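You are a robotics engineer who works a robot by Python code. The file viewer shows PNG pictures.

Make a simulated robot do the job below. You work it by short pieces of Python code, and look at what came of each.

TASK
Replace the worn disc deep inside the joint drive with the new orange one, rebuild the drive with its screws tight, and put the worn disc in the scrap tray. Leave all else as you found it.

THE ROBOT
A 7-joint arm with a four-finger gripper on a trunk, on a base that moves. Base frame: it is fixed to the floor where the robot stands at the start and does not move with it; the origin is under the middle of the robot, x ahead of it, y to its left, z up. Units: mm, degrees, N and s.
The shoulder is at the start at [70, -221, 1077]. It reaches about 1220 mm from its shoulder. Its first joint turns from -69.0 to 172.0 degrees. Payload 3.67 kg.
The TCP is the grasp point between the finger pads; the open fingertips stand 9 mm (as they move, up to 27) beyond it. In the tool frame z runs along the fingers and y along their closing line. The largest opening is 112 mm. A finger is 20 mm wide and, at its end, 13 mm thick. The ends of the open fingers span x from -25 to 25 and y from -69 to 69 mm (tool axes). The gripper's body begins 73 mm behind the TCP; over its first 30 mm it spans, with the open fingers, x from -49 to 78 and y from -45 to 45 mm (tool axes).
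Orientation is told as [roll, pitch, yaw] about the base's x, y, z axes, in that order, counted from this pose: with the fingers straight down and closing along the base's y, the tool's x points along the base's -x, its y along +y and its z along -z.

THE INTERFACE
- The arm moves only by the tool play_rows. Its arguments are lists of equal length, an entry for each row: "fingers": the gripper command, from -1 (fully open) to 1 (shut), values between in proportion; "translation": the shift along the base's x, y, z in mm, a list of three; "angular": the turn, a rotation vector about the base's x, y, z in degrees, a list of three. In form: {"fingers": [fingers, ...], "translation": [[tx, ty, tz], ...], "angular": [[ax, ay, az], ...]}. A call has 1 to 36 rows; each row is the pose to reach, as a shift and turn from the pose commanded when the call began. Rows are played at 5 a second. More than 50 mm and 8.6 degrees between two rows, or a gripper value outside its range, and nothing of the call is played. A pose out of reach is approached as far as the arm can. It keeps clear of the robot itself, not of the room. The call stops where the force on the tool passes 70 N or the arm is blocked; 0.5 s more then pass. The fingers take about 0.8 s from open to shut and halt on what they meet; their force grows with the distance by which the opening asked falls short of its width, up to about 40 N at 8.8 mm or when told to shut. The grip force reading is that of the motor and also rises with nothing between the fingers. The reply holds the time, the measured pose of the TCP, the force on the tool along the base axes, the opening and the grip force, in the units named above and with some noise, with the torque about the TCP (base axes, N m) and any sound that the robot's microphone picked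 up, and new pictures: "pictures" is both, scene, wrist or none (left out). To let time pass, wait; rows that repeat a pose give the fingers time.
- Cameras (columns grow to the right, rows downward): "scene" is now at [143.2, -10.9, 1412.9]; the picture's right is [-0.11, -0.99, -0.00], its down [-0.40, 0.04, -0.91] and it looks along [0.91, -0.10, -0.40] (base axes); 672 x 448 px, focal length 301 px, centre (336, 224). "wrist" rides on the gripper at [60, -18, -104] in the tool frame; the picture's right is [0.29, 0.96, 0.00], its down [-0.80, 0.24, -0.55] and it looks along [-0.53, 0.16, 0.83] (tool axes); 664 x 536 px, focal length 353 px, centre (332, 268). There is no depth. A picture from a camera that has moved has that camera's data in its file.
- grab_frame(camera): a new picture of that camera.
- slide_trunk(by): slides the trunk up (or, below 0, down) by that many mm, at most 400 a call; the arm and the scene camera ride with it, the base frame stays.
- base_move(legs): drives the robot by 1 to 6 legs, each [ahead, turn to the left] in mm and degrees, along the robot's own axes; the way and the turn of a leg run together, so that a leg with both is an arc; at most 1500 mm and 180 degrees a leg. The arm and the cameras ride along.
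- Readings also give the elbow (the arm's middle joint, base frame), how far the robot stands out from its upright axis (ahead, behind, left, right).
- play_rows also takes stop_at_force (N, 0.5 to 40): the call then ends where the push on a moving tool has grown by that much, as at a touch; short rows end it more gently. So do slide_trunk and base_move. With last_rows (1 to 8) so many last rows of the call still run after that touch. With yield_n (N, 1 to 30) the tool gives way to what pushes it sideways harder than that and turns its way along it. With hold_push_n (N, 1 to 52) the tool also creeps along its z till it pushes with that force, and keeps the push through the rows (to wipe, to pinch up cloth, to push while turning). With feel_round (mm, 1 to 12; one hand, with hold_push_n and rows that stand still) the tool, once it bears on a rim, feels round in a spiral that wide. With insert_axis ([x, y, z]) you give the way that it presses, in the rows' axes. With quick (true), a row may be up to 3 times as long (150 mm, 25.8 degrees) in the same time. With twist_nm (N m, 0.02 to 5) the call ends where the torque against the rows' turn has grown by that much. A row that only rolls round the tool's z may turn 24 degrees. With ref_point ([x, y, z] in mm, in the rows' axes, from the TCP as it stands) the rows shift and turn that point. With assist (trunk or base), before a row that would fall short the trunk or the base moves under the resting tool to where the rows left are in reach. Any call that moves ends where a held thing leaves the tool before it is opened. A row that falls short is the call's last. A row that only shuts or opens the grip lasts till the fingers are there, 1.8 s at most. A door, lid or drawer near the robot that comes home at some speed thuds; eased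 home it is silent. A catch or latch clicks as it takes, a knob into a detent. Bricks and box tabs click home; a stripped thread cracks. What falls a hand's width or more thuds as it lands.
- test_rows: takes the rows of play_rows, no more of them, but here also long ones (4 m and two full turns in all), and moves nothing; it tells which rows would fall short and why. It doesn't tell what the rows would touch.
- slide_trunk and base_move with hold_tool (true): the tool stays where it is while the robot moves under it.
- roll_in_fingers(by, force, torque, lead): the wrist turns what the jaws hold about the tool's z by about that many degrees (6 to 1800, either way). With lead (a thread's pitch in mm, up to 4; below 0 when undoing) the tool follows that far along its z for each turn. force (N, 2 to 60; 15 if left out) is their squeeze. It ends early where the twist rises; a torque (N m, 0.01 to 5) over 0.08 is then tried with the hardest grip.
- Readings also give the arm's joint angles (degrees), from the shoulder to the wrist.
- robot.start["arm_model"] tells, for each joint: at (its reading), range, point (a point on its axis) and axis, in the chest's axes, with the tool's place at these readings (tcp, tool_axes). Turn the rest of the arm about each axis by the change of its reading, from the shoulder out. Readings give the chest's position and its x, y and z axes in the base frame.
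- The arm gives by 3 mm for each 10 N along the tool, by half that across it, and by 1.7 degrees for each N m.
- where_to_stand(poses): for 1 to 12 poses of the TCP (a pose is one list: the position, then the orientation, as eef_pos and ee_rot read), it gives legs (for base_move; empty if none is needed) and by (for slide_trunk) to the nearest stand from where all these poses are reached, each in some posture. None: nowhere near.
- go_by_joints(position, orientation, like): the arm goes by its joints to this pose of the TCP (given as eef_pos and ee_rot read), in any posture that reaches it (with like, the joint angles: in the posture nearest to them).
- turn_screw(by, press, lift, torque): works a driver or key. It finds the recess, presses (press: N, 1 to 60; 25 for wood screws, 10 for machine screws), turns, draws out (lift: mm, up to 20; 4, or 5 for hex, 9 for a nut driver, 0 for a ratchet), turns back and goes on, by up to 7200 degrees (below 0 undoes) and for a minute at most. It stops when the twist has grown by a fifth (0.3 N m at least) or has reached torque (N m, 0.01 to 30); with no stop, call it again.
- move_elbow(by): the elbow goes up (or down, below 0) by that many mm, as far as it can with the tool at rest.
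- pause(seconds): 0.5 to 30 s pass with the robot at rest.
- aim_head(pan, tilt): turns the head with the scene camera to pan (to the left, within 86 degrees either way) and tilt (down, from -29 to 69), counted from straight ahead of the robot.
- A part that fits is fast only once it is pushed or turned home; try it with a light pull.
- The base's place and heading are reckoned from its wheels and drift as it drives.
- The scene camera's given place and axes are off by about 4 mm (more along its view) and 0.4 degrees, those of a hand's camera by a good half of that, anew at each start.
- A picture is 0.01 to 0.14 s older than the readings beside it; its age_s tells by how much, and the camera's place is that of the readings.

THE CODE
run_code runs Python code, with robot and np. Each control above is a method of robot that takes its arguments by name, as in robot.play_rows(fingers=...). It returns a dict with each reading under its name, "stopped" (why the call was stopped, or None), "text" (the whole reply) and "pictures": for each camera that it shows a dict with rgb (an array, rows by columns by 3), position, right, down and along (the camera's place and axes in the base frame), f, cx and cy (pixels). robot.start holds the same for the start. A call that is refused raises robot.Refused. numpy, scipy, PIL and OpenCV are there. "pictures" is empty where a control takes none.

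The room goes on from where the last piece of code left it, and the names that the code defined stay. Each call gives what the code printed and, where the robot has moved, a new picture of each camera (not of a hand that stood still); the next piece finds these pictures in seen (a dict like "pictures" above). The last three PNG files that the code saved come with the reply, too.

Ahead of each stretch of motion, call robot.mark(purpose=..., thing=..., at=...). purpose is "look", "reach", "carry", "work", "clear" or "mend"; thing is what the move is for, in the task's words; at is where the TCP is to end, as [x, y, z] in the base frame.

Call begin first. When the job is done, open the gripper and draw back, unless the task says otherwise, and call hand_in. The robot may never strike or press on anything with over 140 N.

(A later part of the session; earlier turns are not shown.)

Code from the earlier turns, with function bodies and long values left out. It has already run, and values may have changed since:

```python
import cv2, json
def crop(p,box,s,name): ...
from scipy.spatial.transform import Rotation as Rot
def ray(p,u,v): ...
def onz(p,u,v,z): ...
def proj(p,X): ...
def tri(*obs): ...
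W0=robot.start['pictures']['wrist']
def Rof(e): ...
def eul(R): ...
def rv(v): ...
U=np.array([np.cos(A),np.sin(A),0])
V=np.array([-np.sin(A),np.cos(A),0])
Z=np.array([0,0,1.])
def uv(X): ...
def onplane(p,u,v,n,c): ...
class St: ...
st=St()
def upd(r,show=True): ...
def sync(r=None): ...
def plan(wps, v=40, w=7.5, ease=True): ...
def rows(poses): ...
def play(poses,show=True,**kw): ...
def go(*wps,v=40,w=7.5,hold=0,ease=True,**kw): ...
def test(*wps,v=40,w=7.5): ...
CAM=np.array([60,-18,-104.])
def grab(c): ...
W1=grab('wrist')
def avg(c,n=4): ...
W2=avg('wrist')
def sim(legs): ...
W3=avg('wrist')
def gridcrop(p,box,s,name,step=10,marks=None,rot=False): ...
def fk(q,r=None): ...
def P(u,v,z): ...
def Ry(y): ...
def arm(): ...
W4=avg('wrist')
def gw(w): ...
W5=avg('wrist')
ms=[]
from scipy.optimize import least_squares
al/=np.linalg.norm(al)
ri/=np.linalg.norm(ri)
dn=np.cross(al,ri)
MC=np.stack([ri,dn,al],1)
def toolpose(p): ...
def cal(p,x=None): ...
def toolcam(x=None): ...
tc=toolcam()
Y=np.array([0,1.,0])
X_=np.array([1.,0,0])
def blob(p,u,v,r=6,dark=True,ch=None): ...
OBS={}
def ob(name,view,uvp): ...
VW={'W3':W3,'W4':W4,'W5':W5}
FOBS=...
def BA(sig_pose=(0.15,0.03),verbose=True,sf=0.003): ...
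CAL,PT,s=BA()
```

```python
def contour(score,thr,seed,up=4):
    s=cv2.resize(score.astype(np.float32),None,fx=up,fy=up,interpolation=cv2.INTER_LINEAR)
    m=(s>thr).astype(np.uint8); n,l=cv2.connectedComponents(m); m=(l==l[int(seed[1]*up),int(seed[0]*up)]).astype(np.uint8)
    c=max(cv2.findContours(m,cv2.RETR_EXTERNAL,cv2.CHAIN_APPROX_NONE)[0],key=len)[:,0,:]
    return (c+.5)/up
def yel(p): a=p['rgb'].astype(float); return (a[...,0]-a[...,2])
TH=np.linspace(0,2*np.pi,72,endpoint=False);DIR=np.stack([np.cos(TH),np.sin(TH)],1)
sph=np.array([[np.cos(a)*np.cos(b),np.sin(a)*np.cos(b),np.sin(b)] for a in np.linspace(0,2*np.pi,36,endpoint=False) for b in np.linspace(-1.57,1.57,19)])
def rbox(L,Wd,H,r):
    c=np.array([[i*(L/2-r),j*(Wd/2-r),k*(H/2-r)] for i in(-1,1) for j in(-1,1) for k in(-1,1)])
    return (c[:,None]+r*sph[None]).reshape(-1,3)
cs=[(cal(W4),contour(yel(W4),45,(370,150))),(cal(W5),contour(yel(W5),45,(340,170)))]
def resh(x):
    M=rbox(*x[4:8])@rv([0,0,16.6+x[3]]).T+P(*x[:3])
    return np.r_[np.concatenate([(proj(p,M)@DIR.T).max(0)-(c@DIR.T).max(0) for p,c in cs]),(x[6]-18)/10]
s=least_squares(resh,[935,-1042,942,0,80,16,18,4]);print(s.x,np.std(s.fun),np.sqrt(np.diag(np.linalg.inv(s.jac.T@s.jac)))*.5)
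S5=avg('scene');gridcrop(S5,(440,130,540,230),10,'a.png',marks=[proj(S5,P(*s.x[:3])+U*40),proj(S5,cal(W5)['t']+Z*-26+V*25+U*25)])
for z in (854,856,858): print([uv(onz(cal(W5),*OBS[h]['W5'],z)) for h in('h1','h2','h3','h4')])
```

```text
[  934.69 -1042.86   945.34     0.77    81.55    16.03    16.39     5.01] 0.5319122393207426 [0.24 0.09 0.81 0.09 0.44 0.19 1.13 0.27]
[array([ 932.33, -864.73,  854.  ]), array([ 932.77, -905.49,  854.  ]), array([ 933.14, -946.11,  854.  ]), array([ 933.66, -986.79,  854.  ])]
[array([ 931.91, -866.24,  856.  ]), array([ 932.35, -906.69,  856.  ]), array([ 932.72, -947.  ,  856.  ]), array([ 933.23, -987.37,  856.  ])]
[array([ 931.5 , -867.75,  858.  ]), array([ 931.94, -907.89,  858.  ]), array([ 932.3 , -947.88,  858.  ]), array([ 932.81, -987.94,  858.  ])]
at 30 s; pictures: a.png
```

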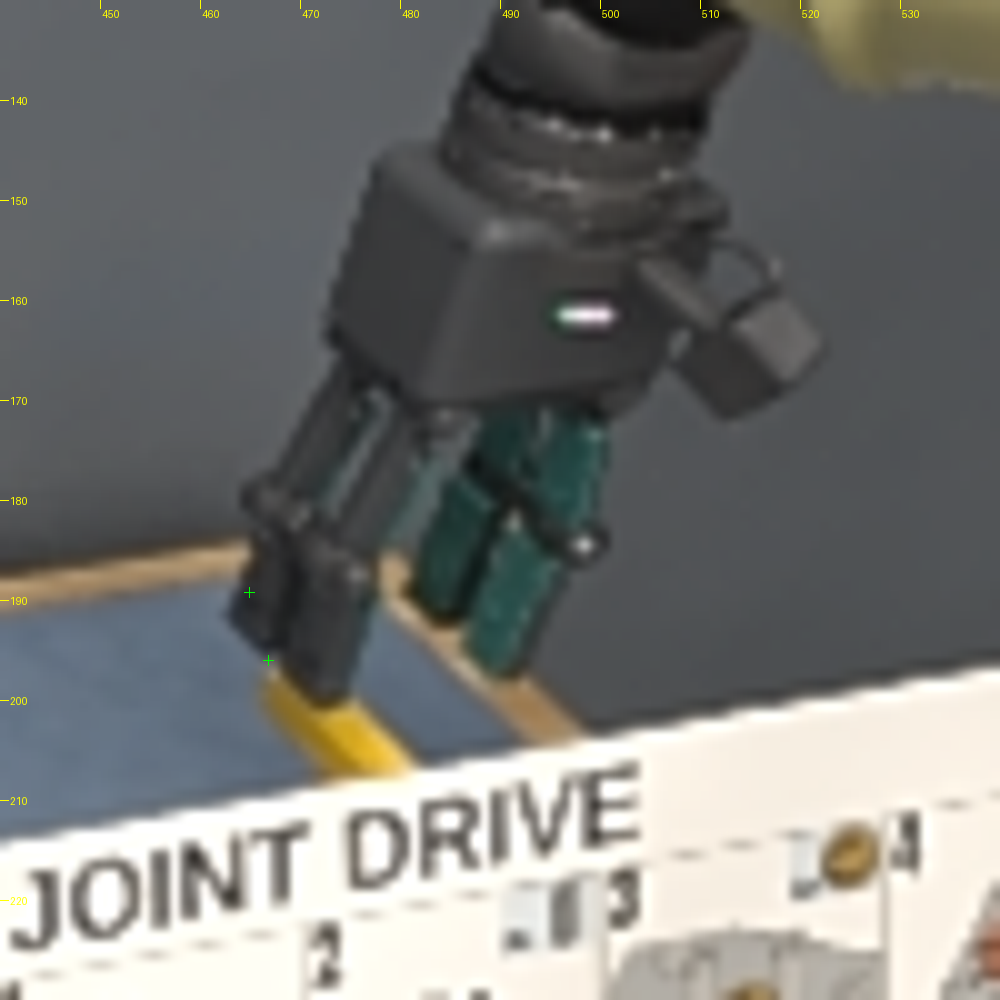

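```python
def csync(show=False):
    p=grab('wrist'); st.p,st.R=toolpose(p)
    if show: print('true',uv(st.p),eul(st.R))
    return p
def true():
    t,R=toolpose(grab('wrist')); print('true',uv(t),eul(R),'err',uv(t-st.p),Rot.from_matrix(R@st.R.T).as_rotvec(degrees=True)); return t,R
csync(True)
TY=17.2
pk=P(934.2,-1042.9,951)
r=go((pk,Ry(TY),gw(30)),v=20,hold=1); true(); arm()
W6=avg('wrist'); c6=contour(yel(W6),30,(330,230))
cs.append((cal(W6),c6))
M=rbox(*s.x[4:8])@rv([0,0,16.6+s.x[3]]).T+P(*s.x[:3])
gridcrop(W6,(200,60,470,400),4,'a.png',20,marks=[cv2.convexHull(proj(cal(W6),M).astype(np.float32))[:,0]])
```

```text
true [  939.19 -1041.78  1010.41] [ 0.04  0.29 16.54]
t 32.1 pos [1193.8, -731.5, 950.9] rot [0.0, -0.1, 16.9] F [0.9, -0.6, 0.8] M [-0.02, 0.0, 0.01] w 29.7 gf 0.2 stop None
    joints allow a turn about the tool's z of: [160.0, -180.0]
true [  934.77 -1044.63   950.72] [-0.01 -0.02 17.01] err [ 0.57 -1.73 -0.28] [-0.01 -0.02 -0.19]
q [114.0, 64.5, 47.4, 80.6, -76.0, -71.7, 9.6] elbow [  476.2  -1087.42  1314.91] wrist [  933.85 -1043.31  1172.12] forearm-card 121 tcp uv [  935.06 -1042.07   950.9 ]
at 32 s; pictures: scene, wrist, a.png
```

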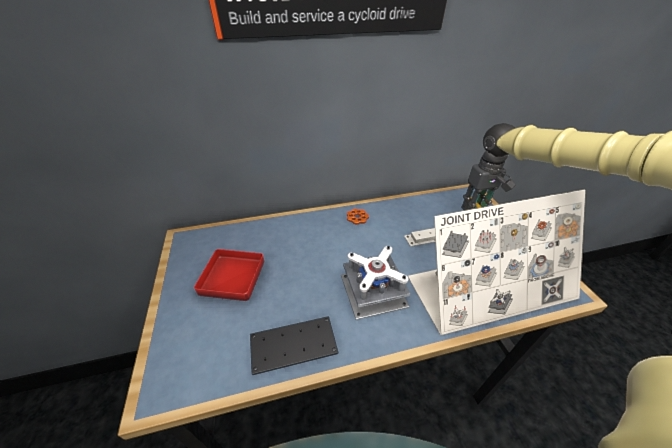

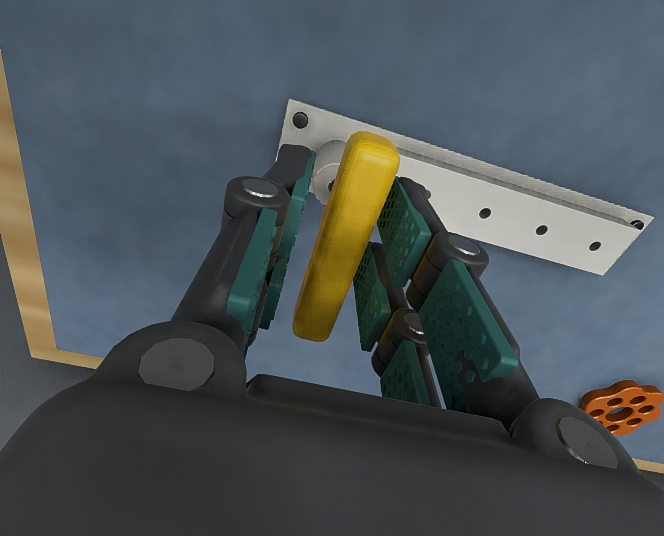

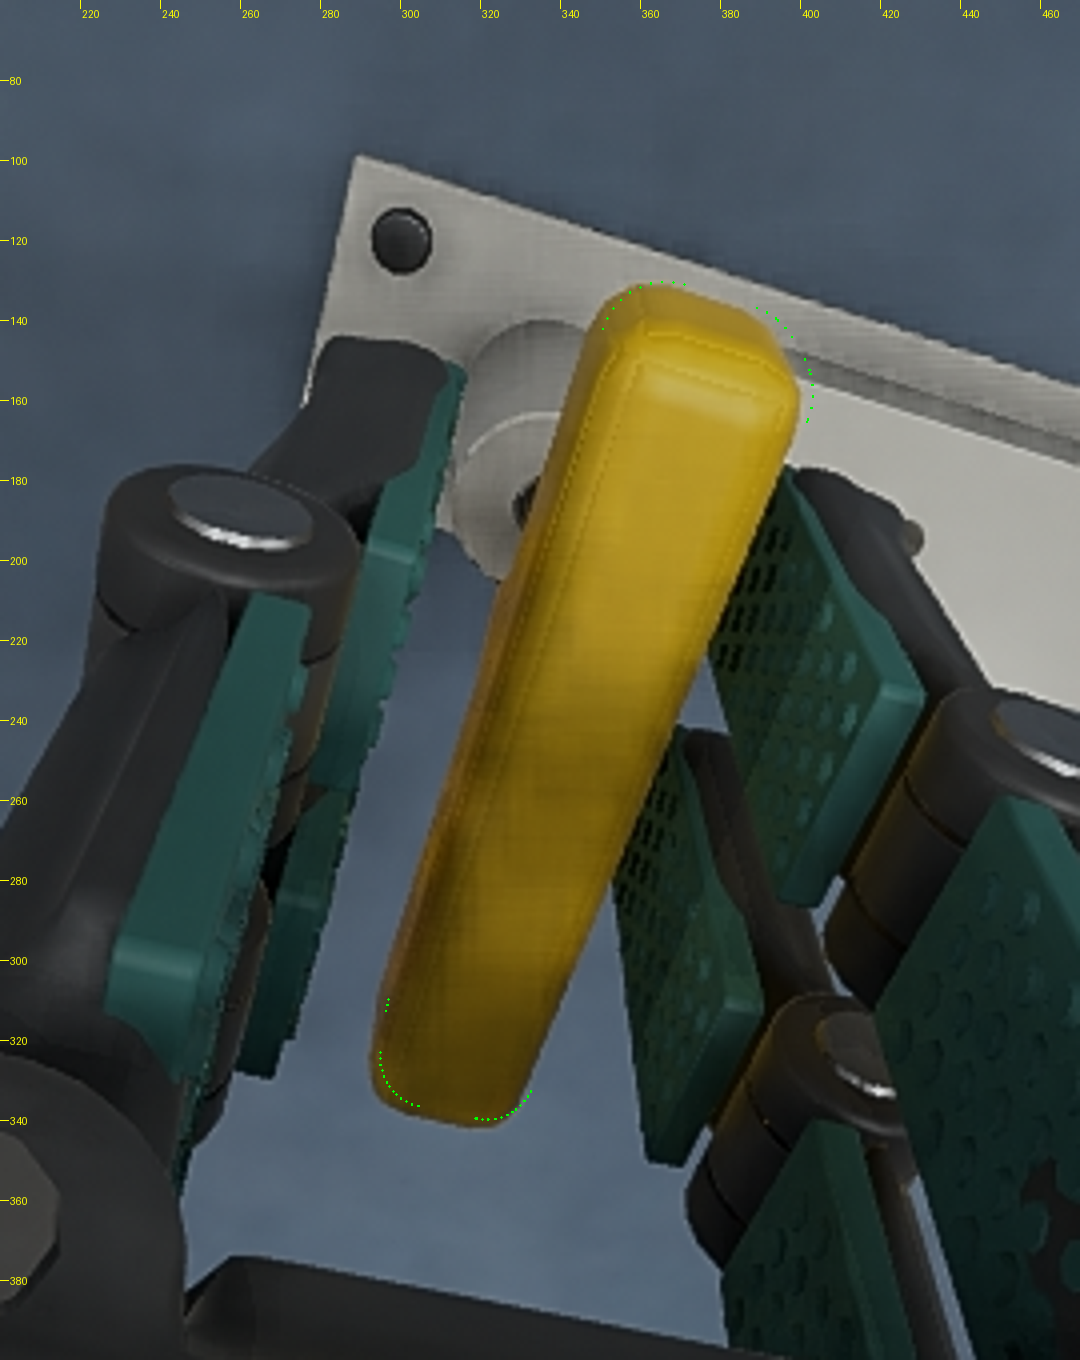

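```python
import time
print(uv(toolpose(W6)[0]),uv(toolpose(seen['wrist'])[0]))
for i in range(5):
    time.sleep(.3); r=robot.grab_frame(camera='wrist'); print(uv(toolpose(r['pictures']['wrist'])[0]),eul(toolpose(r['pictures']['wrist'])[1]),r['taken'],r['pictures']['wrist']['age_s'])
print(r['text'])
c6c=cal(W6)
for k in ('h1','h2','h3'):
    q=proj(c6c,PT[k]); print(k,q,blob(W6,*q,9))
print(proj(c6c,PT['hb3']),proj(c6c,PT['hb']),proj(c6c,PT['hb2']))
```

```text
[  934.77 -1044.63   950.72] [  934.77 -1044.63   950.72]
[  934.77 -1044.63   950.72] [-0.01 -0.02 17.01]  0.021
[  934.77 -1044.63   950.72] [-0.01 -0.02 17.01]  0.021
[  934.77 -1044.63   950.72] [-0.01 -0.02 17.01]  0.021
[  934.77 -1044.63   950.72] [-0.01 -0.02 17.01]  0.021
[  934.77 -1044.63   950.72] [-0.01 -0.02 17.01]  0.021
taken
h1 [598.17 246.73] (np.float64(595.05), np.float64(246.32))
h2 [544.43 230.57] (np.float64(541.73), np.float64(230.26))
h3 [488.24 214.06] (np.float64(485.21), np.float64(213.31))
[291.07  96.92] [657.86 217.15] [605.83 275.91]
at 32 s; pictures: none, as the robot has not moved
```

```python
st.p=P(934.4,-1043.3,950.9); st.R=Ry(17.0); st.var=.1; st.rvar=.003; st.lastp=st.p.copy(); st.tl=None
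def fuse(show=True):
    # filter the commanded pose with the two noisy readings (call only in free air, at rest)
    if st.tl==st.last['time_s']: return
    st.tl=st.last['time_s']
    d=np.linalg.norm(st.p-st.lastp); st.var+=(.002*d)**2+.005; st.rvar+=(.0002*d)**2+.0002; st.lastp=st.p.copy()
    t,R=toolpose(grab('wrist'))
    e=[np.array(st.last['eef_pos'])-st.p,t-st.p]; er=[Rot.from_matrix(Q@st.R.T).as_rotvec(degrees=True) for Q in (Rof(st.last['ee_rot']),R)]
    K=st.var/(st.var+.6/2); st.p=st.p+K*np.mean(e,0); st.var*=1-K
    Kr=st.rvar/(st.rvar+.015/2); st.R=rv(Kr*np.mean(er,0))@st.R; st.rvar*=1-Kr
    if show: print('  innov',uv(e[0]),uv(e[1]),np.mean(er,0),'-> est',uv(st.p),eul(st.R))
def sync(r=None):
    r=r or st.last; t,R=toolpose(grab('wrist'))
    st.p=(np.array(r['eef_pos'],float)+t)/2; Q=Rof(r['ee_rot']); st.R=rv(Rot.from_matrix(R@Q.T).as_rotvec(degrees=True)/2)@Q
    st.var=1.;st.rvar=.02; st.lastp=st.p.copy()
def setpose(p,t,R):
    q=dict(p); C=R@MC; q.update(position=t+R@CAM,right=C[:,0],down=C[:,1],along=C[:,2]); return q
def shot(name=None,f=True):
    if f: fuse()
    p=setpose(avg('wrist',3),st.p.copy(),st.R.copy()); p['w']=st.last['width']
    if name: VW[name]=p
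    return p
VW['W4']=W4=setpose(W4,P(916.4,-1070.3,1120.4),Rof([-.03,.03,-.25]))
VW['W5']=W5=setpose(W5,P(939.4,-1042.2,1010.3),Rof([0,.15,16.45]))
VW['W6']=W6=setpose(W6,st.p.copy(),st.R.copy())
for k,a in zip(('h1','h2','h3'),[(595.05,246.32),(541.73,230.26),(485.21,213.31)]): ob(k,'W6',a)
ob('hb3','W6',(289,98.6))
CAL,PT,s=BA((.4,.07))
cs=[(cal(W4),cs[0][1]),(cal(W5),cs[1][1]),(cal(W6),c6)]
s=least_squares(resh,[935,-1042,942,0,80,16,18,4]);print(s.x,np.std(s.fun)); HK=s.x.copy()
robot.mark(purpose='reach',thing='T-handle key',at=st.p.tolist())
r=play([(st.p.copy(),st.R,1.)]); 
r=play([(st.p.copy(),st.R,1.)]) if r['grasp_force']<30 else r
W7=shot(f=False); pkey=st.p.copy(); Rkey=st.R.copy()
```

```text
cost 10.67596489034057 118 cal [ 0.64 -1.74  0.    0.05 -0.16 -0.2 ] 0.0007711449381422935 sd [1.01 0.39 1.6  0.13 0.13 0.1  0.  ] finger [ 24.05   5.18  24.84  26.21  24.04 -19.64]
h1 [ 933.67 -867.59  857.57]
h2 [ 933.89 -907.83  857.91]
h3 [ 934.2  -947.72  857.97]
h4 [ 933.53 -989.11  863.14]
hb [ 908.33 -827.78  839.73]
hb2 [ 957.96 -827.07  839.98]
hb3 [  911.58 -1077.89   835.25]
rb1 [ 950.97 -847.78  857.69]
rb2 [ 915.29 -847.96  857.2 ]
or [1087.3  -703.22  847.42]
[  935.64 -1042.2    944.82     0.38    80.17    15.63    19.95     4.59] 0.588956526703557
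t 33.1 pos [1193.7, -731.2, 950.9] rot [0.1, -0.3, 17.0] F [-0.7, -0.5, -0.6] M [-0.01, 0.03, -0.02] w 15.7 gf 39.5 stop None
    mean force: [-0.06, -0.26, -0.06] | joints allow a turn about the tool's z of: [160.0, -180.0]
at 33 s; pictures: scene, wrist
```

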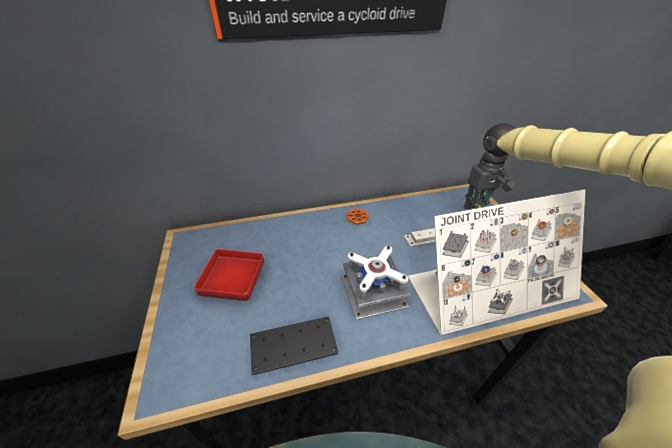

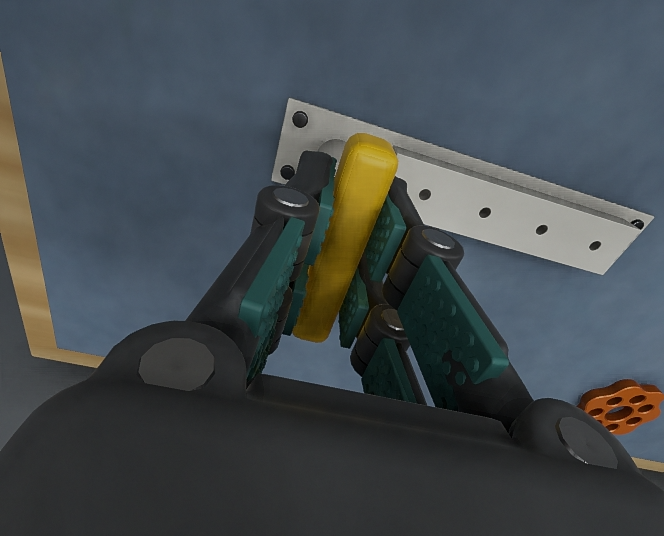

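```python
robot.mark(purpose='carry',thing='T-handle key, to the first screw',at=P(719.5,-707,1095).tolist())
r=go((pkey+Z*62,None,1),v=18,ease=False)
if not r['stopped']:
    r=go((P(925,-1000,1060),None,1),(P(890,-760,1110),None,1),(P(800,-700,1110),None,1),(P(719.5,-707,1100),Ry(TY),1),hold=1); arm()
    W8=shot('W8'); S8=avg('scene')
    gridcrop(S8,(340,170,440,300),9,'a.png')
    gridcrop(W8,(300,100,560,330),5,'b.png')
```

```text
t 34.4 pos [1192.8, -732.0, 1011.7] rot [0.1, -0.3, 17.0] F [-0.6, -0.3, -0.3] M [0.01, 0.03, 0.02] w 15.7 gf 39.8 stop None
    joints allow a turn about the tool's z of: [160.0, -180.0]
t 37.7 pos [891.3, -471.9, 1100.2] rot [0.2, -0.2, 17.6] F [0.2, -0.3, 0.2] M [0.02, 0.0, 0.0] w 15.7 gf 39.6 stop None
    joints allow a turn about the tool's z of: [210.0, -230.0]
q [133.8, 64.8, 51.0, 129.8, -75.7, -80.4, 56.7] elbow [  433.59 -1088.01  1391.56] wrist [ 718.37 -706.09 1322.18] forearm-card 233 tcp uv [ 719.34 -706.87 1100.2 ]
  innov [-0.16  0.13  0.2 ] [-0.22 -0.79  1.26] [ 0.18 -0.17  0.34] -> est [ 719.36 -707.24 1100.54] [ 0.07 -0.13 17.4 ]
at 38 s; pictures: scene, wrist, a.png, b.png
```

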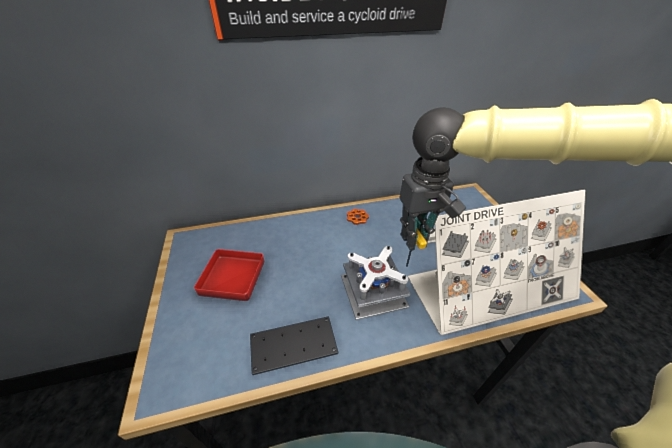

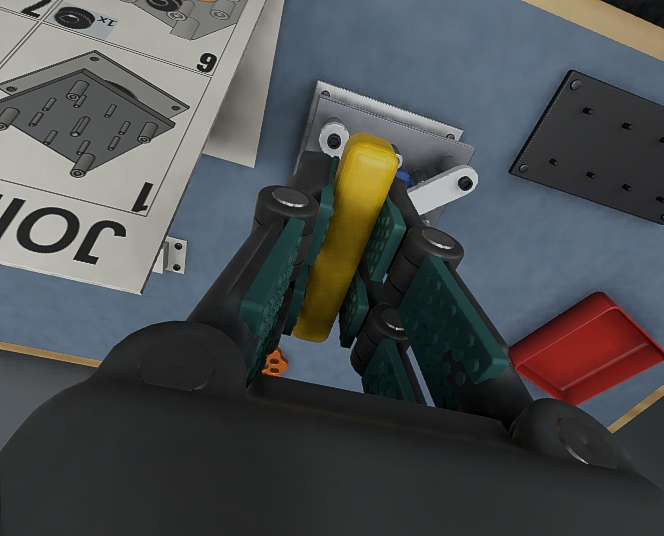

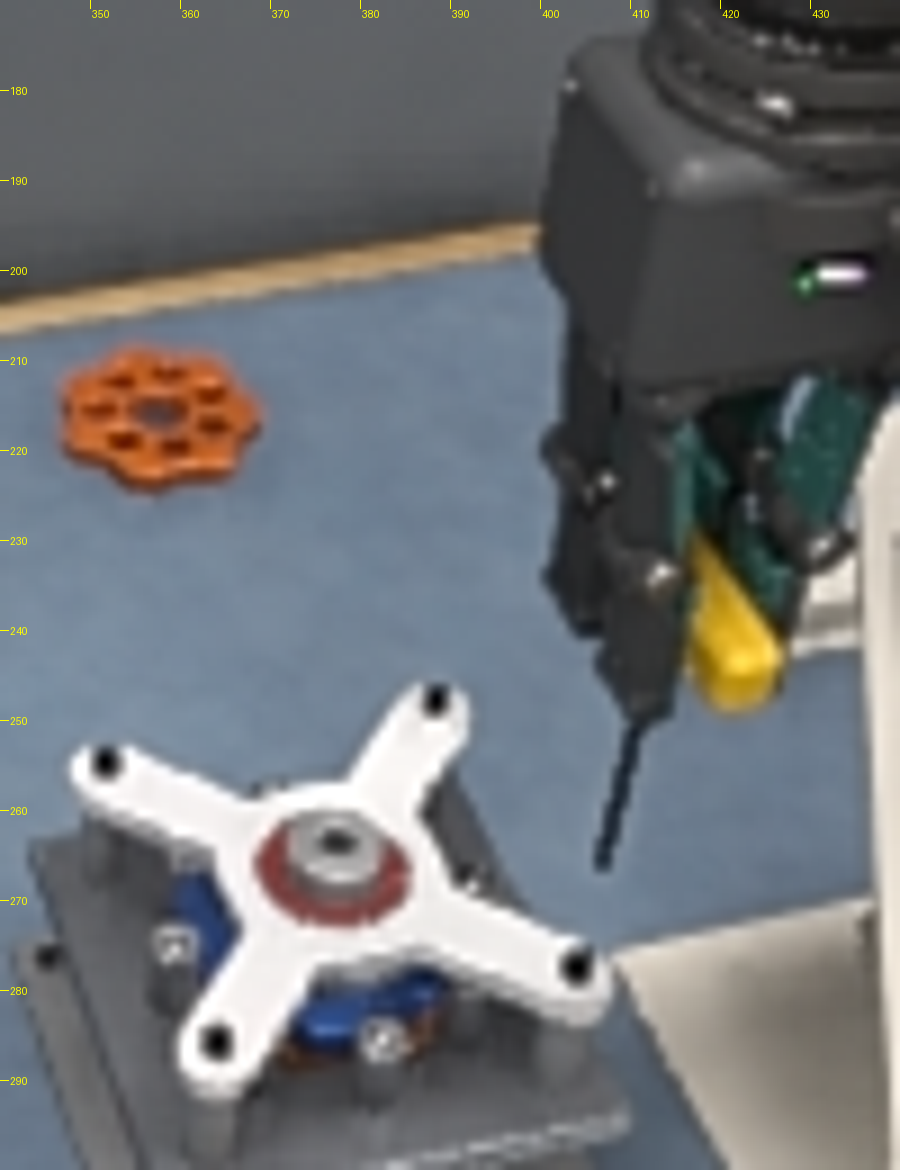

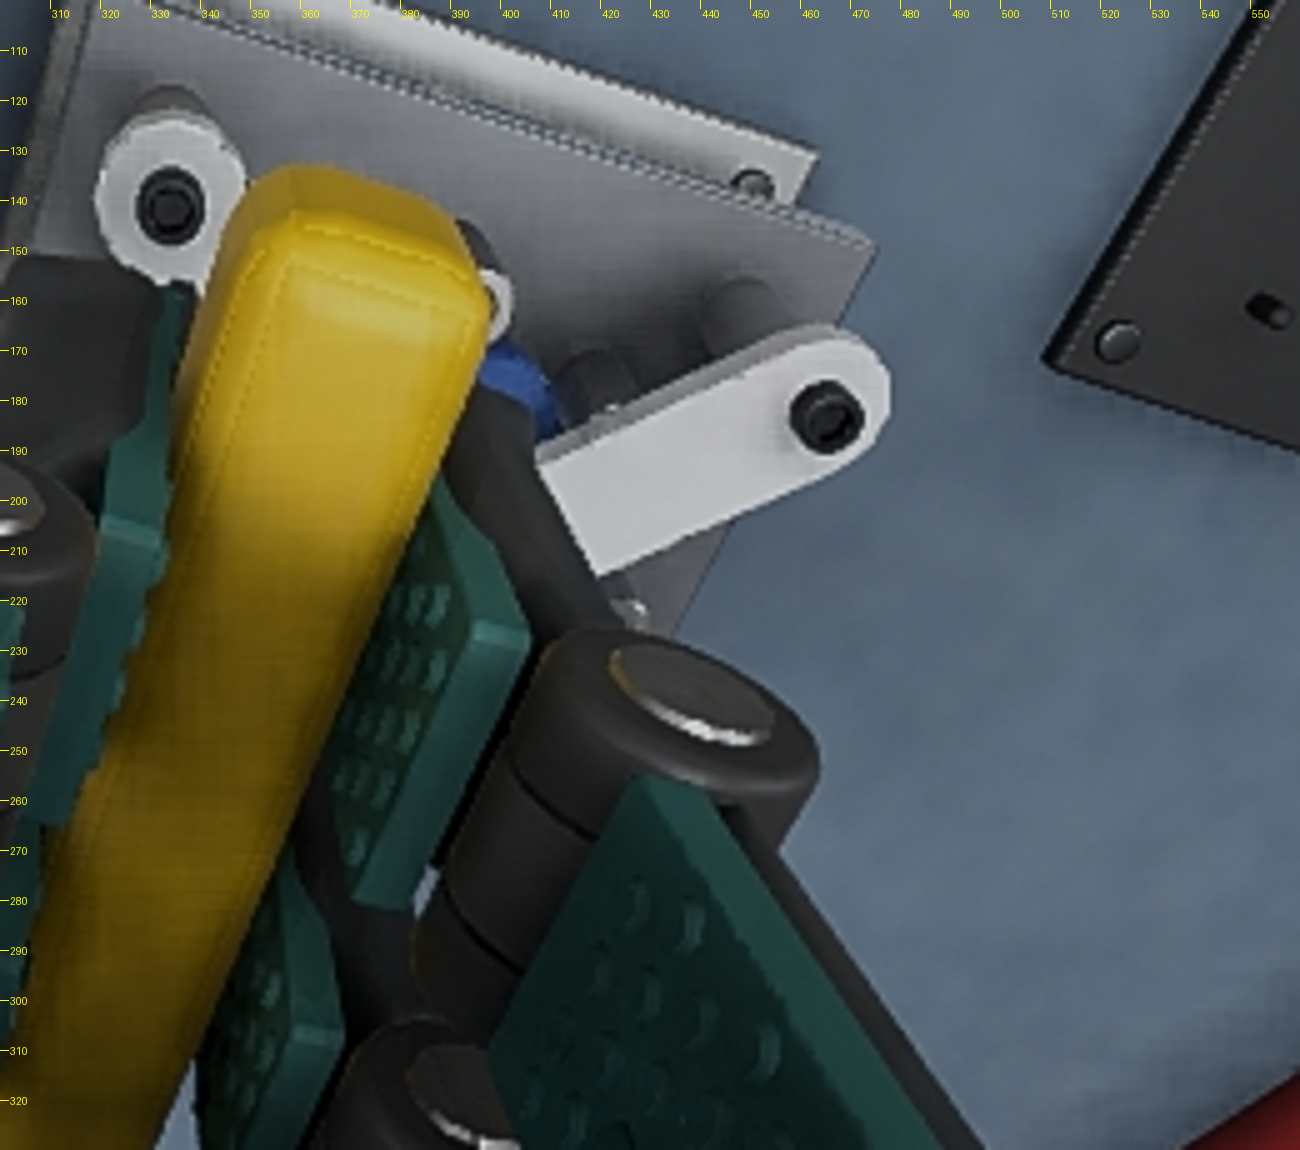

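```python
VW['W3']=W3=setpose(W3,np.array([845.8,-434.4,1169.0]),Rof([-.06,-.03,-.32]))
for k,a in dict(sNR=(281.5,159),sNL=(394.7,158),sFR=(290.3,255.2),sFL=(386.3,254.5)).items(): ob(k,'W3',blob(W3,*a,8))
ob('sNR','W8',blob(W8,334.2,141.3,11));ob('sNL','W8',blob(W8,465.3,183.3,10))
ob('bNL','W3',(402.3,110.7));ob('bNL','W8',(464,131));ob('plNL','W3',(406.3,126));ob('plNL','W8',(475.5,149.5))
ob('h4','W7',blob(W7,424.5,194.3,8)); VW['W7']=W7
for k in('h1','h2','h3'): ob(k,'W7',blob(W7,*OBS[k]['W6'],9))
for k,(a,b) in {'pg1':((484,40.3),(575.8,84.5)),'pg2':((467.6,124.3),(523.4,168.3))}.items(): print(k,a,b)
CAL,PT,s=BA((.4,.07))
for z in (943,944,945,946,947): print(z,[uv(onz(cal(W3),*OBS[k]['W3'],z))[:2] for k in('sNR','sNL','sFR','sFL')],[uv(onz(cal(W8),*OBS[k]['W8'],z))[:2] for k in('sNR','sNL')])
sb=blob(S8,404,277.4,3.5); d=np.array(sb)-proj(S8,PT['sNR']); print(sb,d)
for L in (95,100,105,110,115): print(L,proj(S8,st.p+st.R@[0,0,L])+d)
```

```text
pg1 (484, 40.3) (575.8, 84.5)
pg2 (467.6, 124.3) (523.4, 168.3)
cost 11.569920036468917 154 cal [ 0.62 -1.66  0.01  0.06 -0.09 -0.13] 0.00046452104392679663 sd [1.   0.38 1.6  0.13 0.12 0.1  0.  ] finger [ 24.09   5.17  24.88  26.23  24.31 -19.52]
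h1 [ 933.66 -867.25  856.99]
h2 [ 933.82 -907.57  857.38]
h3 [ 934.11 -947.53  857.37]
h4 [ 934.38 -987.63  857.54]
hb [ 908.28 -827.37  839.2 ]
hb2 [ 958.   -826.72  839.38]
hb3 [  910.92 -1077.84   836.68]
rb1 [ 951.   -847.43  857.11]
rb2 [ 915.26 -847.57  856.66]
or [1087.74 -702.8   846.63]
sNR [ 721.26 -706.66  943.17]
sNL [ 720.31 -601.67  944.02]
bNL [ 697.31 -580.65  842.94]
plNL [ 702.53 -584.51  894.56]
943 [array([ 721.02, -706.86]), array([ 720.09, -601.77]), array([ 827.7 , -706.19]), array([ 826.43, -600.39])] [array([ 721.33, -706.66]), array([ 720.72, -601.13])]
944 [array([ 720.72, -706.71]), array([ 719.8 , -601.94]), array([ 827.08, -706.05]), array([ 825.81, -600.57])] [array([ 721.09, -706.74]), array([ 720.49, -601.61])]
945 [array([ 720.42, -706.57]), array([ 719.5 , -602.12]), array([ 826.45, -705.91]), array([ 825.19, -600.75])] [array([ 720.85, -706.82]), array([ 720.25, -602.1 ])]
946 [array([ 720.12, -706.42]), array([ 719.21, -602.29]), array([ 825.83, -705.76]), array([ 824.58, -600.92])] [array([ 720.61, -706.9 ]), array([ 720.01, -602.58])]
947 [array([ 719.82, -706.28]), array([ 718.91, -602.46]), array([ 825.21, -705.62]), array([ 823.96, -601.1 ])] [array([ 720.37, -706.98]), array([ 719.77, -603.07])]
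Traceback (most recent call last):
  File "code21", line 11, in <module>
    sb=blob(S8,404,277.4,3.5); d=np.array(sb)-proj(S8,PT['sNR']); print(sb,d)
  File "code14", line 25, in blob
    x0,y0=int(round(u-r)),int(round(v-r)); s=g[y0:y0+2*r,x0:x0+2*r]
                                             ~^^^^^^^^^^^^^^^^^^^^^
TypeError: slice indices must be integers or None or have an __index__ method
at 38 s; pictures: none, as the robot has not moved
```

```python
sb=blob(S8,404,277.4,4); d=np.array(sb)-proj(S8,PT['sNR']); print(sb,d)
for L in (95,100,105,110,115): print(L,proj(S8,st.p+st.R@[0,0,L])+d)
gridcrop(S8,(395,245,420,285),24,'a.png',5)
print(uv(onplane(S8,436,216,U,754)))
print(uv(onplane(cal(W8),141.5,294,U,754)),uv(onz(cal(W8),141.5,294,1100)))
```

```text
(np.float64(404.68), np.float64(276.72)) [1.66 0.89]
95 [409.06 260.7 ]
100 [408.72 262.09]
105 [408.39 263.47]
110 [408.06 264.84]
115 [407.73 266.19]
[ 754.   -777.09 1098.77]
[ 754.   -769.24 1104.69] [ 758.48 -771.18 1100.  ]
at 38 s; pictures: a.png
```

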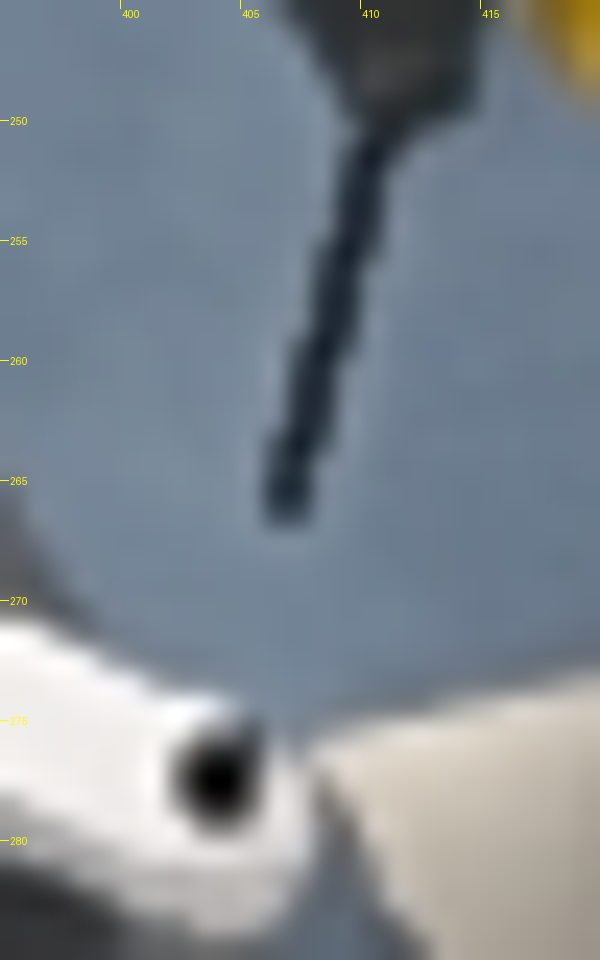

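```python
SC={'NR':P(720.9,-706.7,947),'NL':P(720.1,-601.9,947),'FR':P(826.2,-705.9,947),'FL':P(825.3,-600.9,947)}
TIP=np.array([-.7,.3,112])
def tip_to(X,R): return np.array(X)-R@TIP
Rk=Ry(TY)
robot.mark(purpose='work',thing='near right screw: undo',at=tip_to(SC['NR'],Rk).tolist())
r=go((tip_to(SC['NR']+Z*6,Rk),Rk,1),v=15,hold=1,stop_at_force=6); fuse()
W9=shot(); gridcrop(W9,(290,110,400,220),8,'a.png',marks=[proj(cal(W9),SC['NR'])])
if not r['stopped']:
    r=upd(robot.turn_screw(by=-1440,press=10,lift=5)); sync(); arm()
    S9=avg('scene'); gridcrop(S9,(370,230,440,300),12,'b.png')
```

```text
t 39.7 pos [891.5, -470.5, 1065.8] rot [0.1, -0.2, 17.0] F [1.1, -1.2, -0.7] M [0.0, -0.01, 0.04] w 15.7 gf 40.0 stop None
    joints allow a turn about the tool's z of: [110.0, -230.0]
  innov [-0.27  1.43  0.8 ] [ 0.13 -0.44  1.28] [ 0.11 -0.16 -0.22] -> est [ 720.17 -706.79 1065.45] [ 0.02 -0.07 17.12]
t 93.3 pos [891.4, -470.2, 1064.6] rot [0.2, -0.7, -164.4] F [0.7, -1.0, 0.5] M [0.0, -0.01, 0.01] w 15.7 gf 39.3 stop None
    turned: -718.0
q [152.9, 44.9, 18.0, 130.0, -65.5, -54.5, -129.1] elbow [ 441.83 -987.93 1556.07] wrist [ 721.91 -704.71 1285.62] forearm-card 199 tcp uv [ 719.92 -705.27 1064.6 ]
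at 93 s; pictures: scene, wrist, a.png, b.png
```

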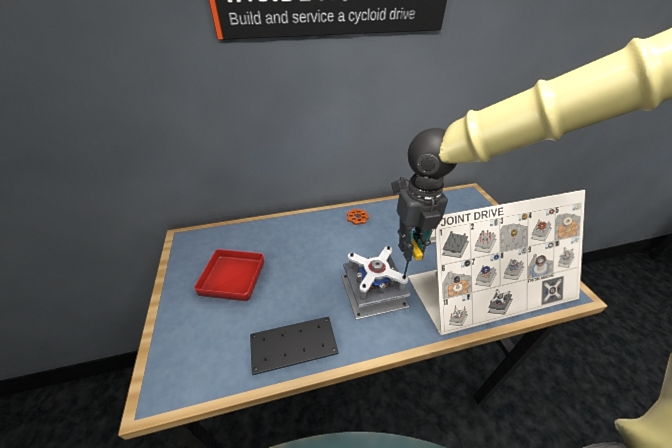

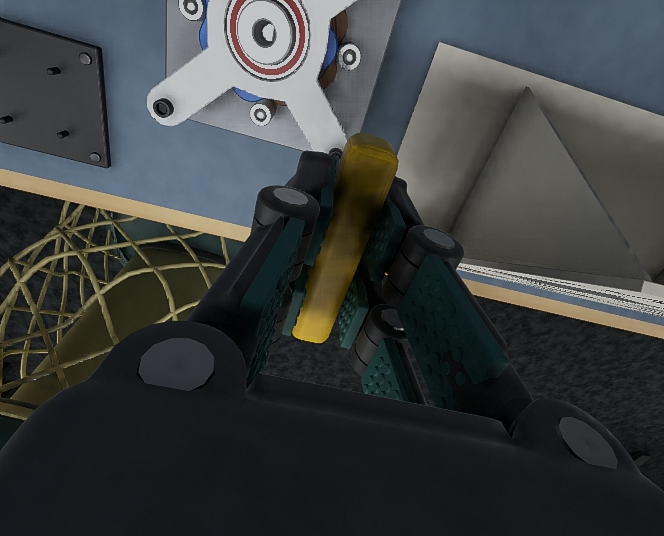

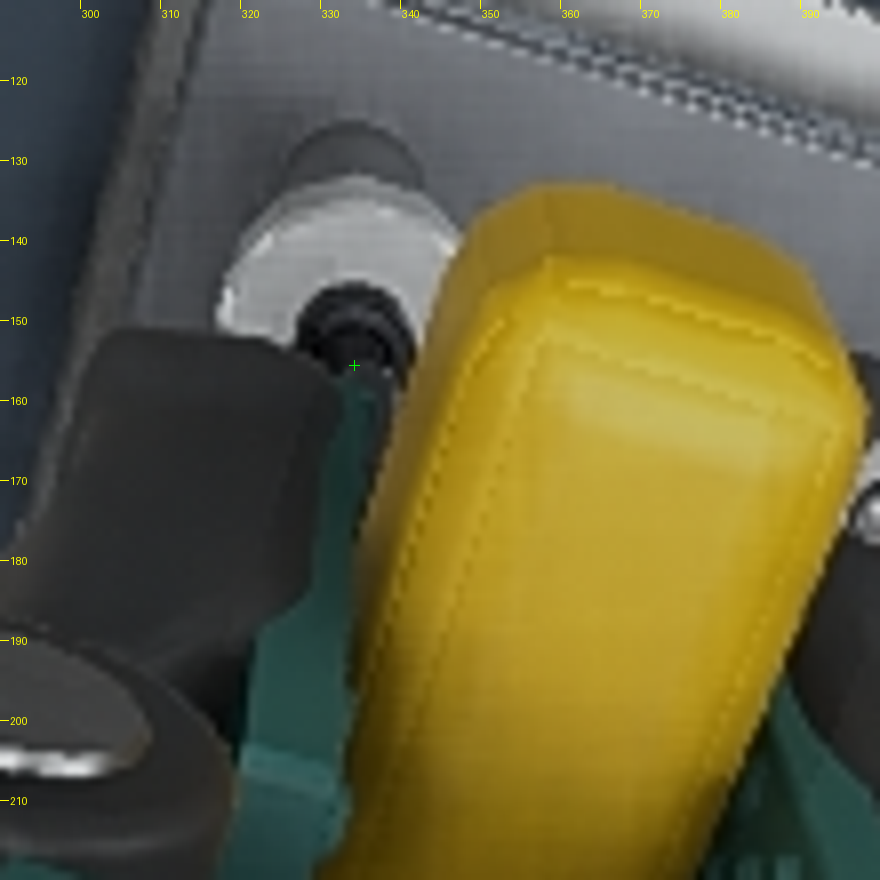

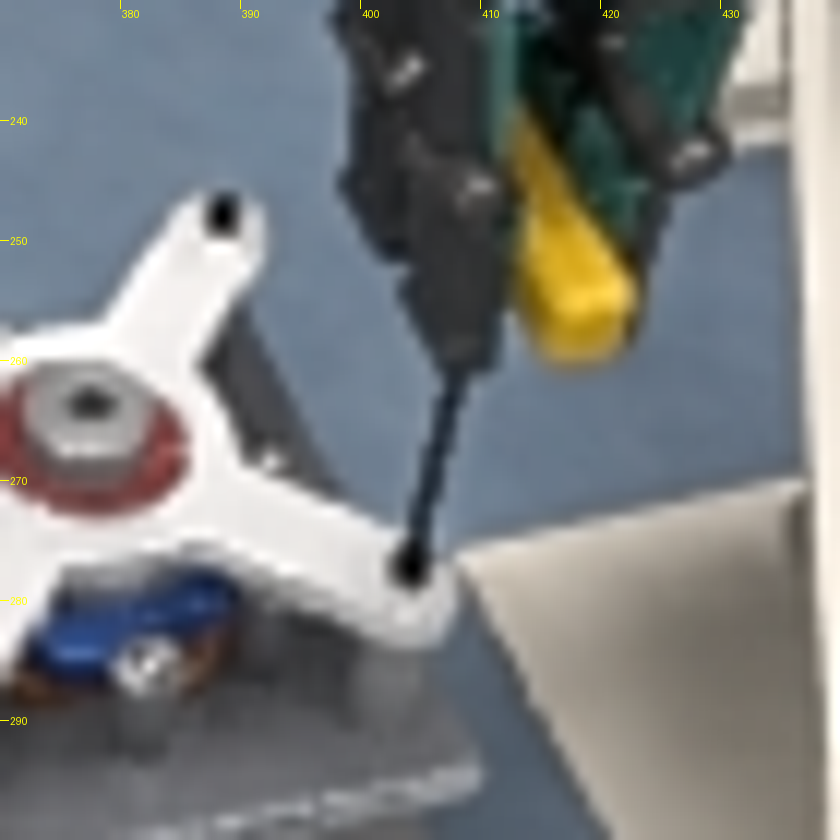

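```python
print(st.last['text'])
W10=shot('W10',f=False)
gridcrop(W10,(140,0,420,190),5,'a.png',marks=[proj(cal(W10),SC['NR']),proj(cal(W10),SC['NL'])])
tip=st.p+st.R@TIP; print('tip',uv(tip))
def upright():
    yaw=eul(st.R)[2]; return Ry(yaw)
Rk=upright()
r=go((tip_to(tip+Z*1,Rk),Rk,1),v=10)
r=upd(robot.turn_screw(by=-1440,press=10,lift=5)); sync(); print('tip',uv(st.p+st.R@TIP))
S9=avg('scene'); gridcrop(S9,(370,230,440,300),12,'b.png')
```

```text
time_s: 93.3
eef_pos: [891.4, -470.2, 1064.6]
ee_rot: [0.2, -0.7, -164.4]
contact_force: [0.7, -1.0, 0.5]
moment: [0.0, -0.01, 0.01]
width: 15.7
grasp_force: 39.3
joint angles: [152.9, 44.9, 18.0, 130.0, -65.5, -54.5, -129.1]
elbow: [706.9, -820.3, 1560.2]
trunk travel left (down, up): [-686.0, 154.0]
robot x, y, heading: [280.1, -342.0, 16.7]
stands out: [639.0, 280.0, 300.0, 678.0]
chest position: [279.9, -341.6, 1236.9]
chest axes: [[0.9589, 0.2839, -0.0002], [-0.2839, 0.9589, 0.0005], [0.0004, -0.0004, 1.0]]
head pan, tilt: [-14.0, 42.0]
turned: -718.0
tip [ 718.34 -706.79  953.2 ]
t 94.0 pos [888.8, -471.8, 1067.1] rot [-0.1, 0.4, -164.2] F [0.4, -0.4, -0.9] M [0.03, 0.02, 0.01] w 15.7 gf 39.9 stop None
    joints allow a turn about the tool's z of: [310.0, -50.0]
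t 145.5 pos [891.7, -472.4, 1066.5] rot [-0.2, -0.4, -150.0] F [-0.6, 0.3, -0.8] M [-0.05, 0.01, 0.01] w 15.7 gf 39.7 stop None
    turned: -484.0
tip [ 718.96 -707.91  954.81]
at 146 s; pictures: scene, wrist, a.png, b.png
```

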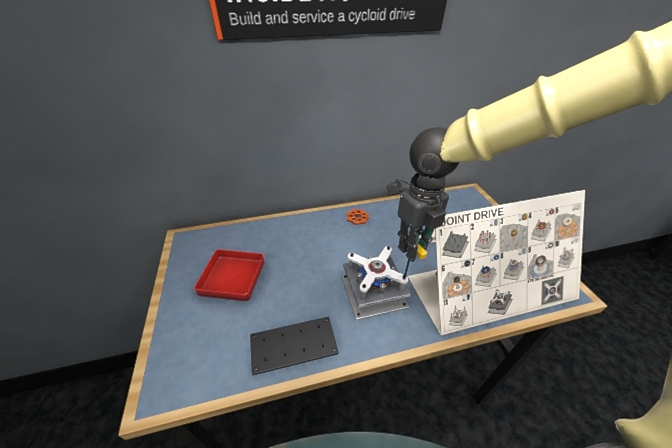

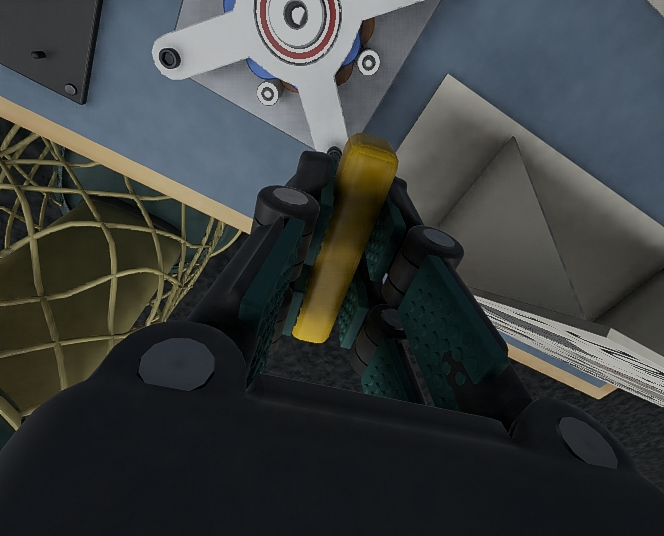

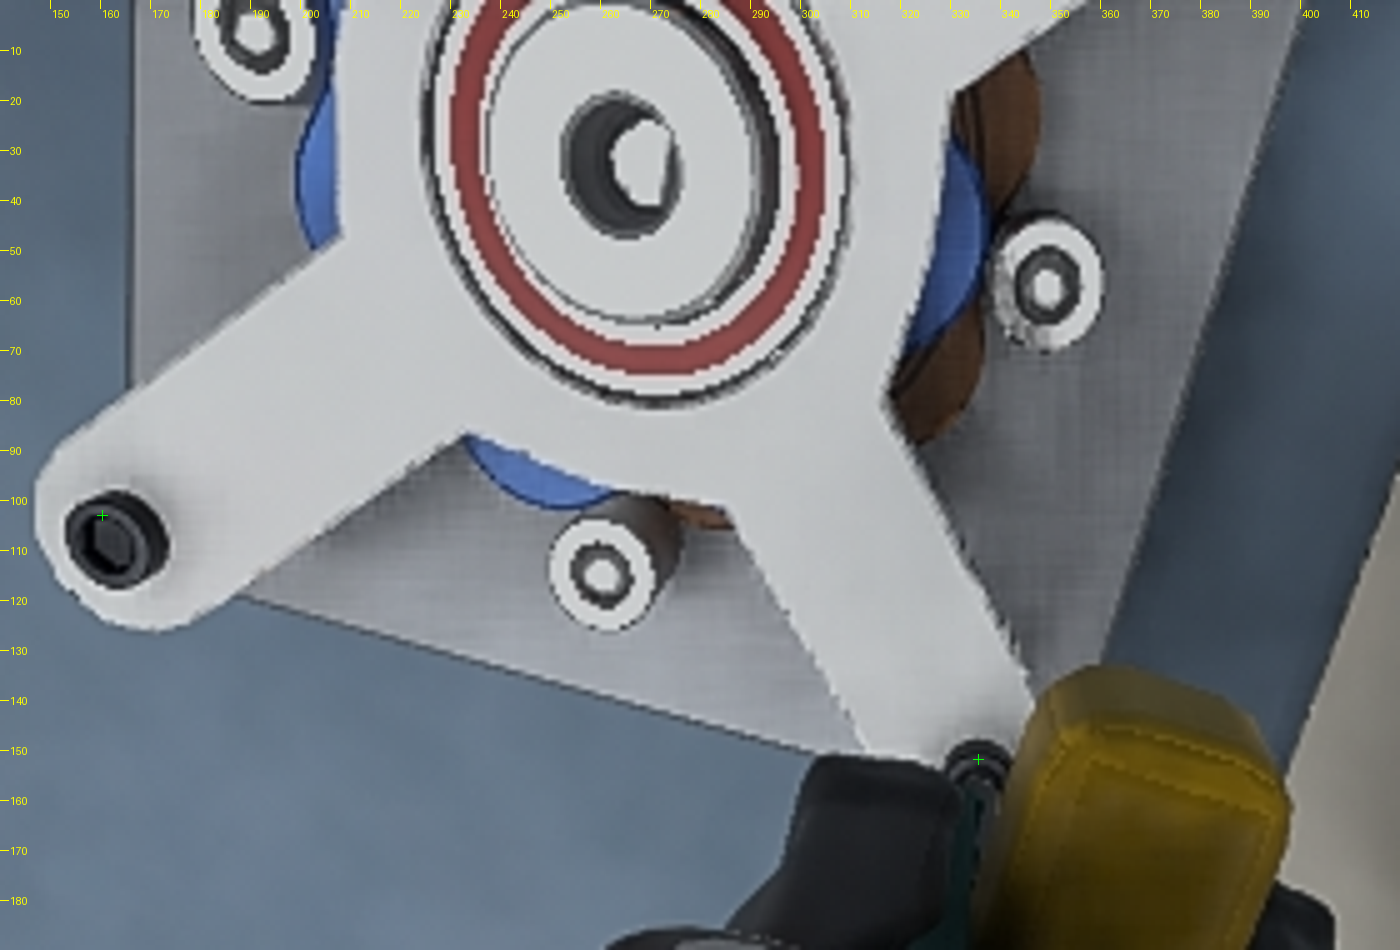

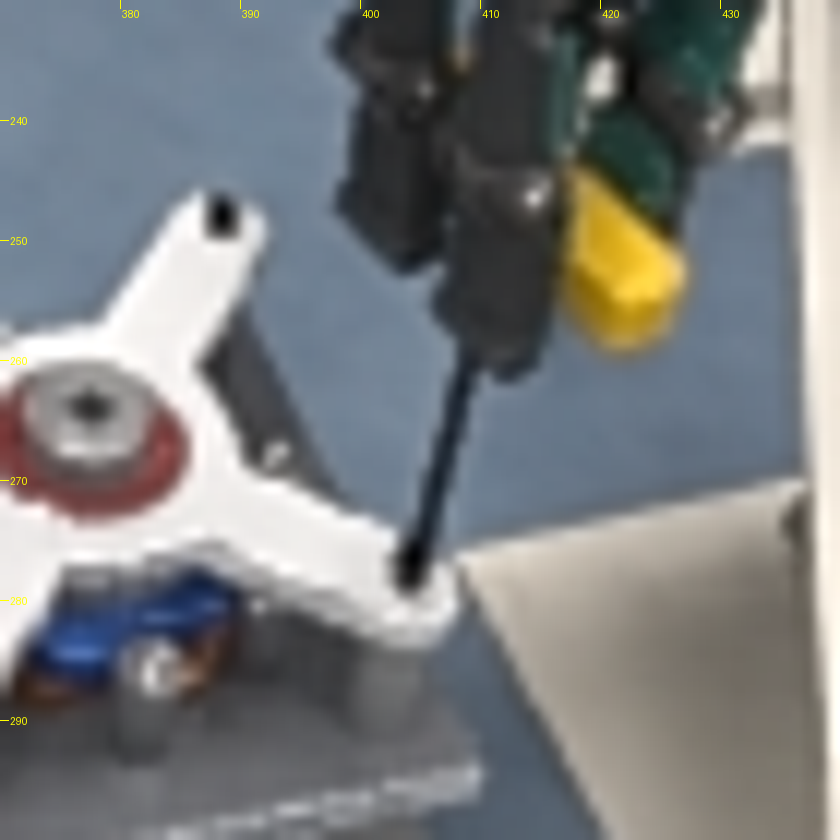

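```python
W11=shot('W11',f=False); VW['W9']=W9
gridcrop(W11,(140,0,420,190),5,'a.png',marks=[proj(cal(W11),SC['NR']),proj(cal(W11),SC['NL'])])
gridcrop(W9,(330,100,560,260),6,'b.png',marks=[proj(cal(W9),SC['NR']),proj(cal(W9),SC['NL'])])
print(st.last['text'])
```

```text
time_s: 145.5
eef_pos: [891.7, -472.4, 1066.5]
ee_rot: [-0.2, -0.4, -150.0]
contact_force: [-0.6, 0.3, -0.8]
moment: [-0.05, 0.01, 0.01]
width: 15.7
grasp_force: 39.7
joint angles: [154.2, 43.2, 15.9, 130.1, -63.9, -52.4, -145.0]
elbow: [700.3, -813.0, 1572.4]
trunk travel left (down, up): [-687.0, 153.0]
robot x, y, heading: [280.1, -342.0, 16.7]
stands out: [631.0, 280.0, 300.0, 667.0]
chest position: [281.6, -341.7, 1238.7]
chest axes: [[0.9589, 0.2839, -0.0003], [-0.2839, 0.9589, 0.0004], [0.0004, -0.0003, 1.0]]
head pan, tilt: [-14.0, 42.0]
turned: -484.0
at 146 s; pictures: a.png, b.png
```

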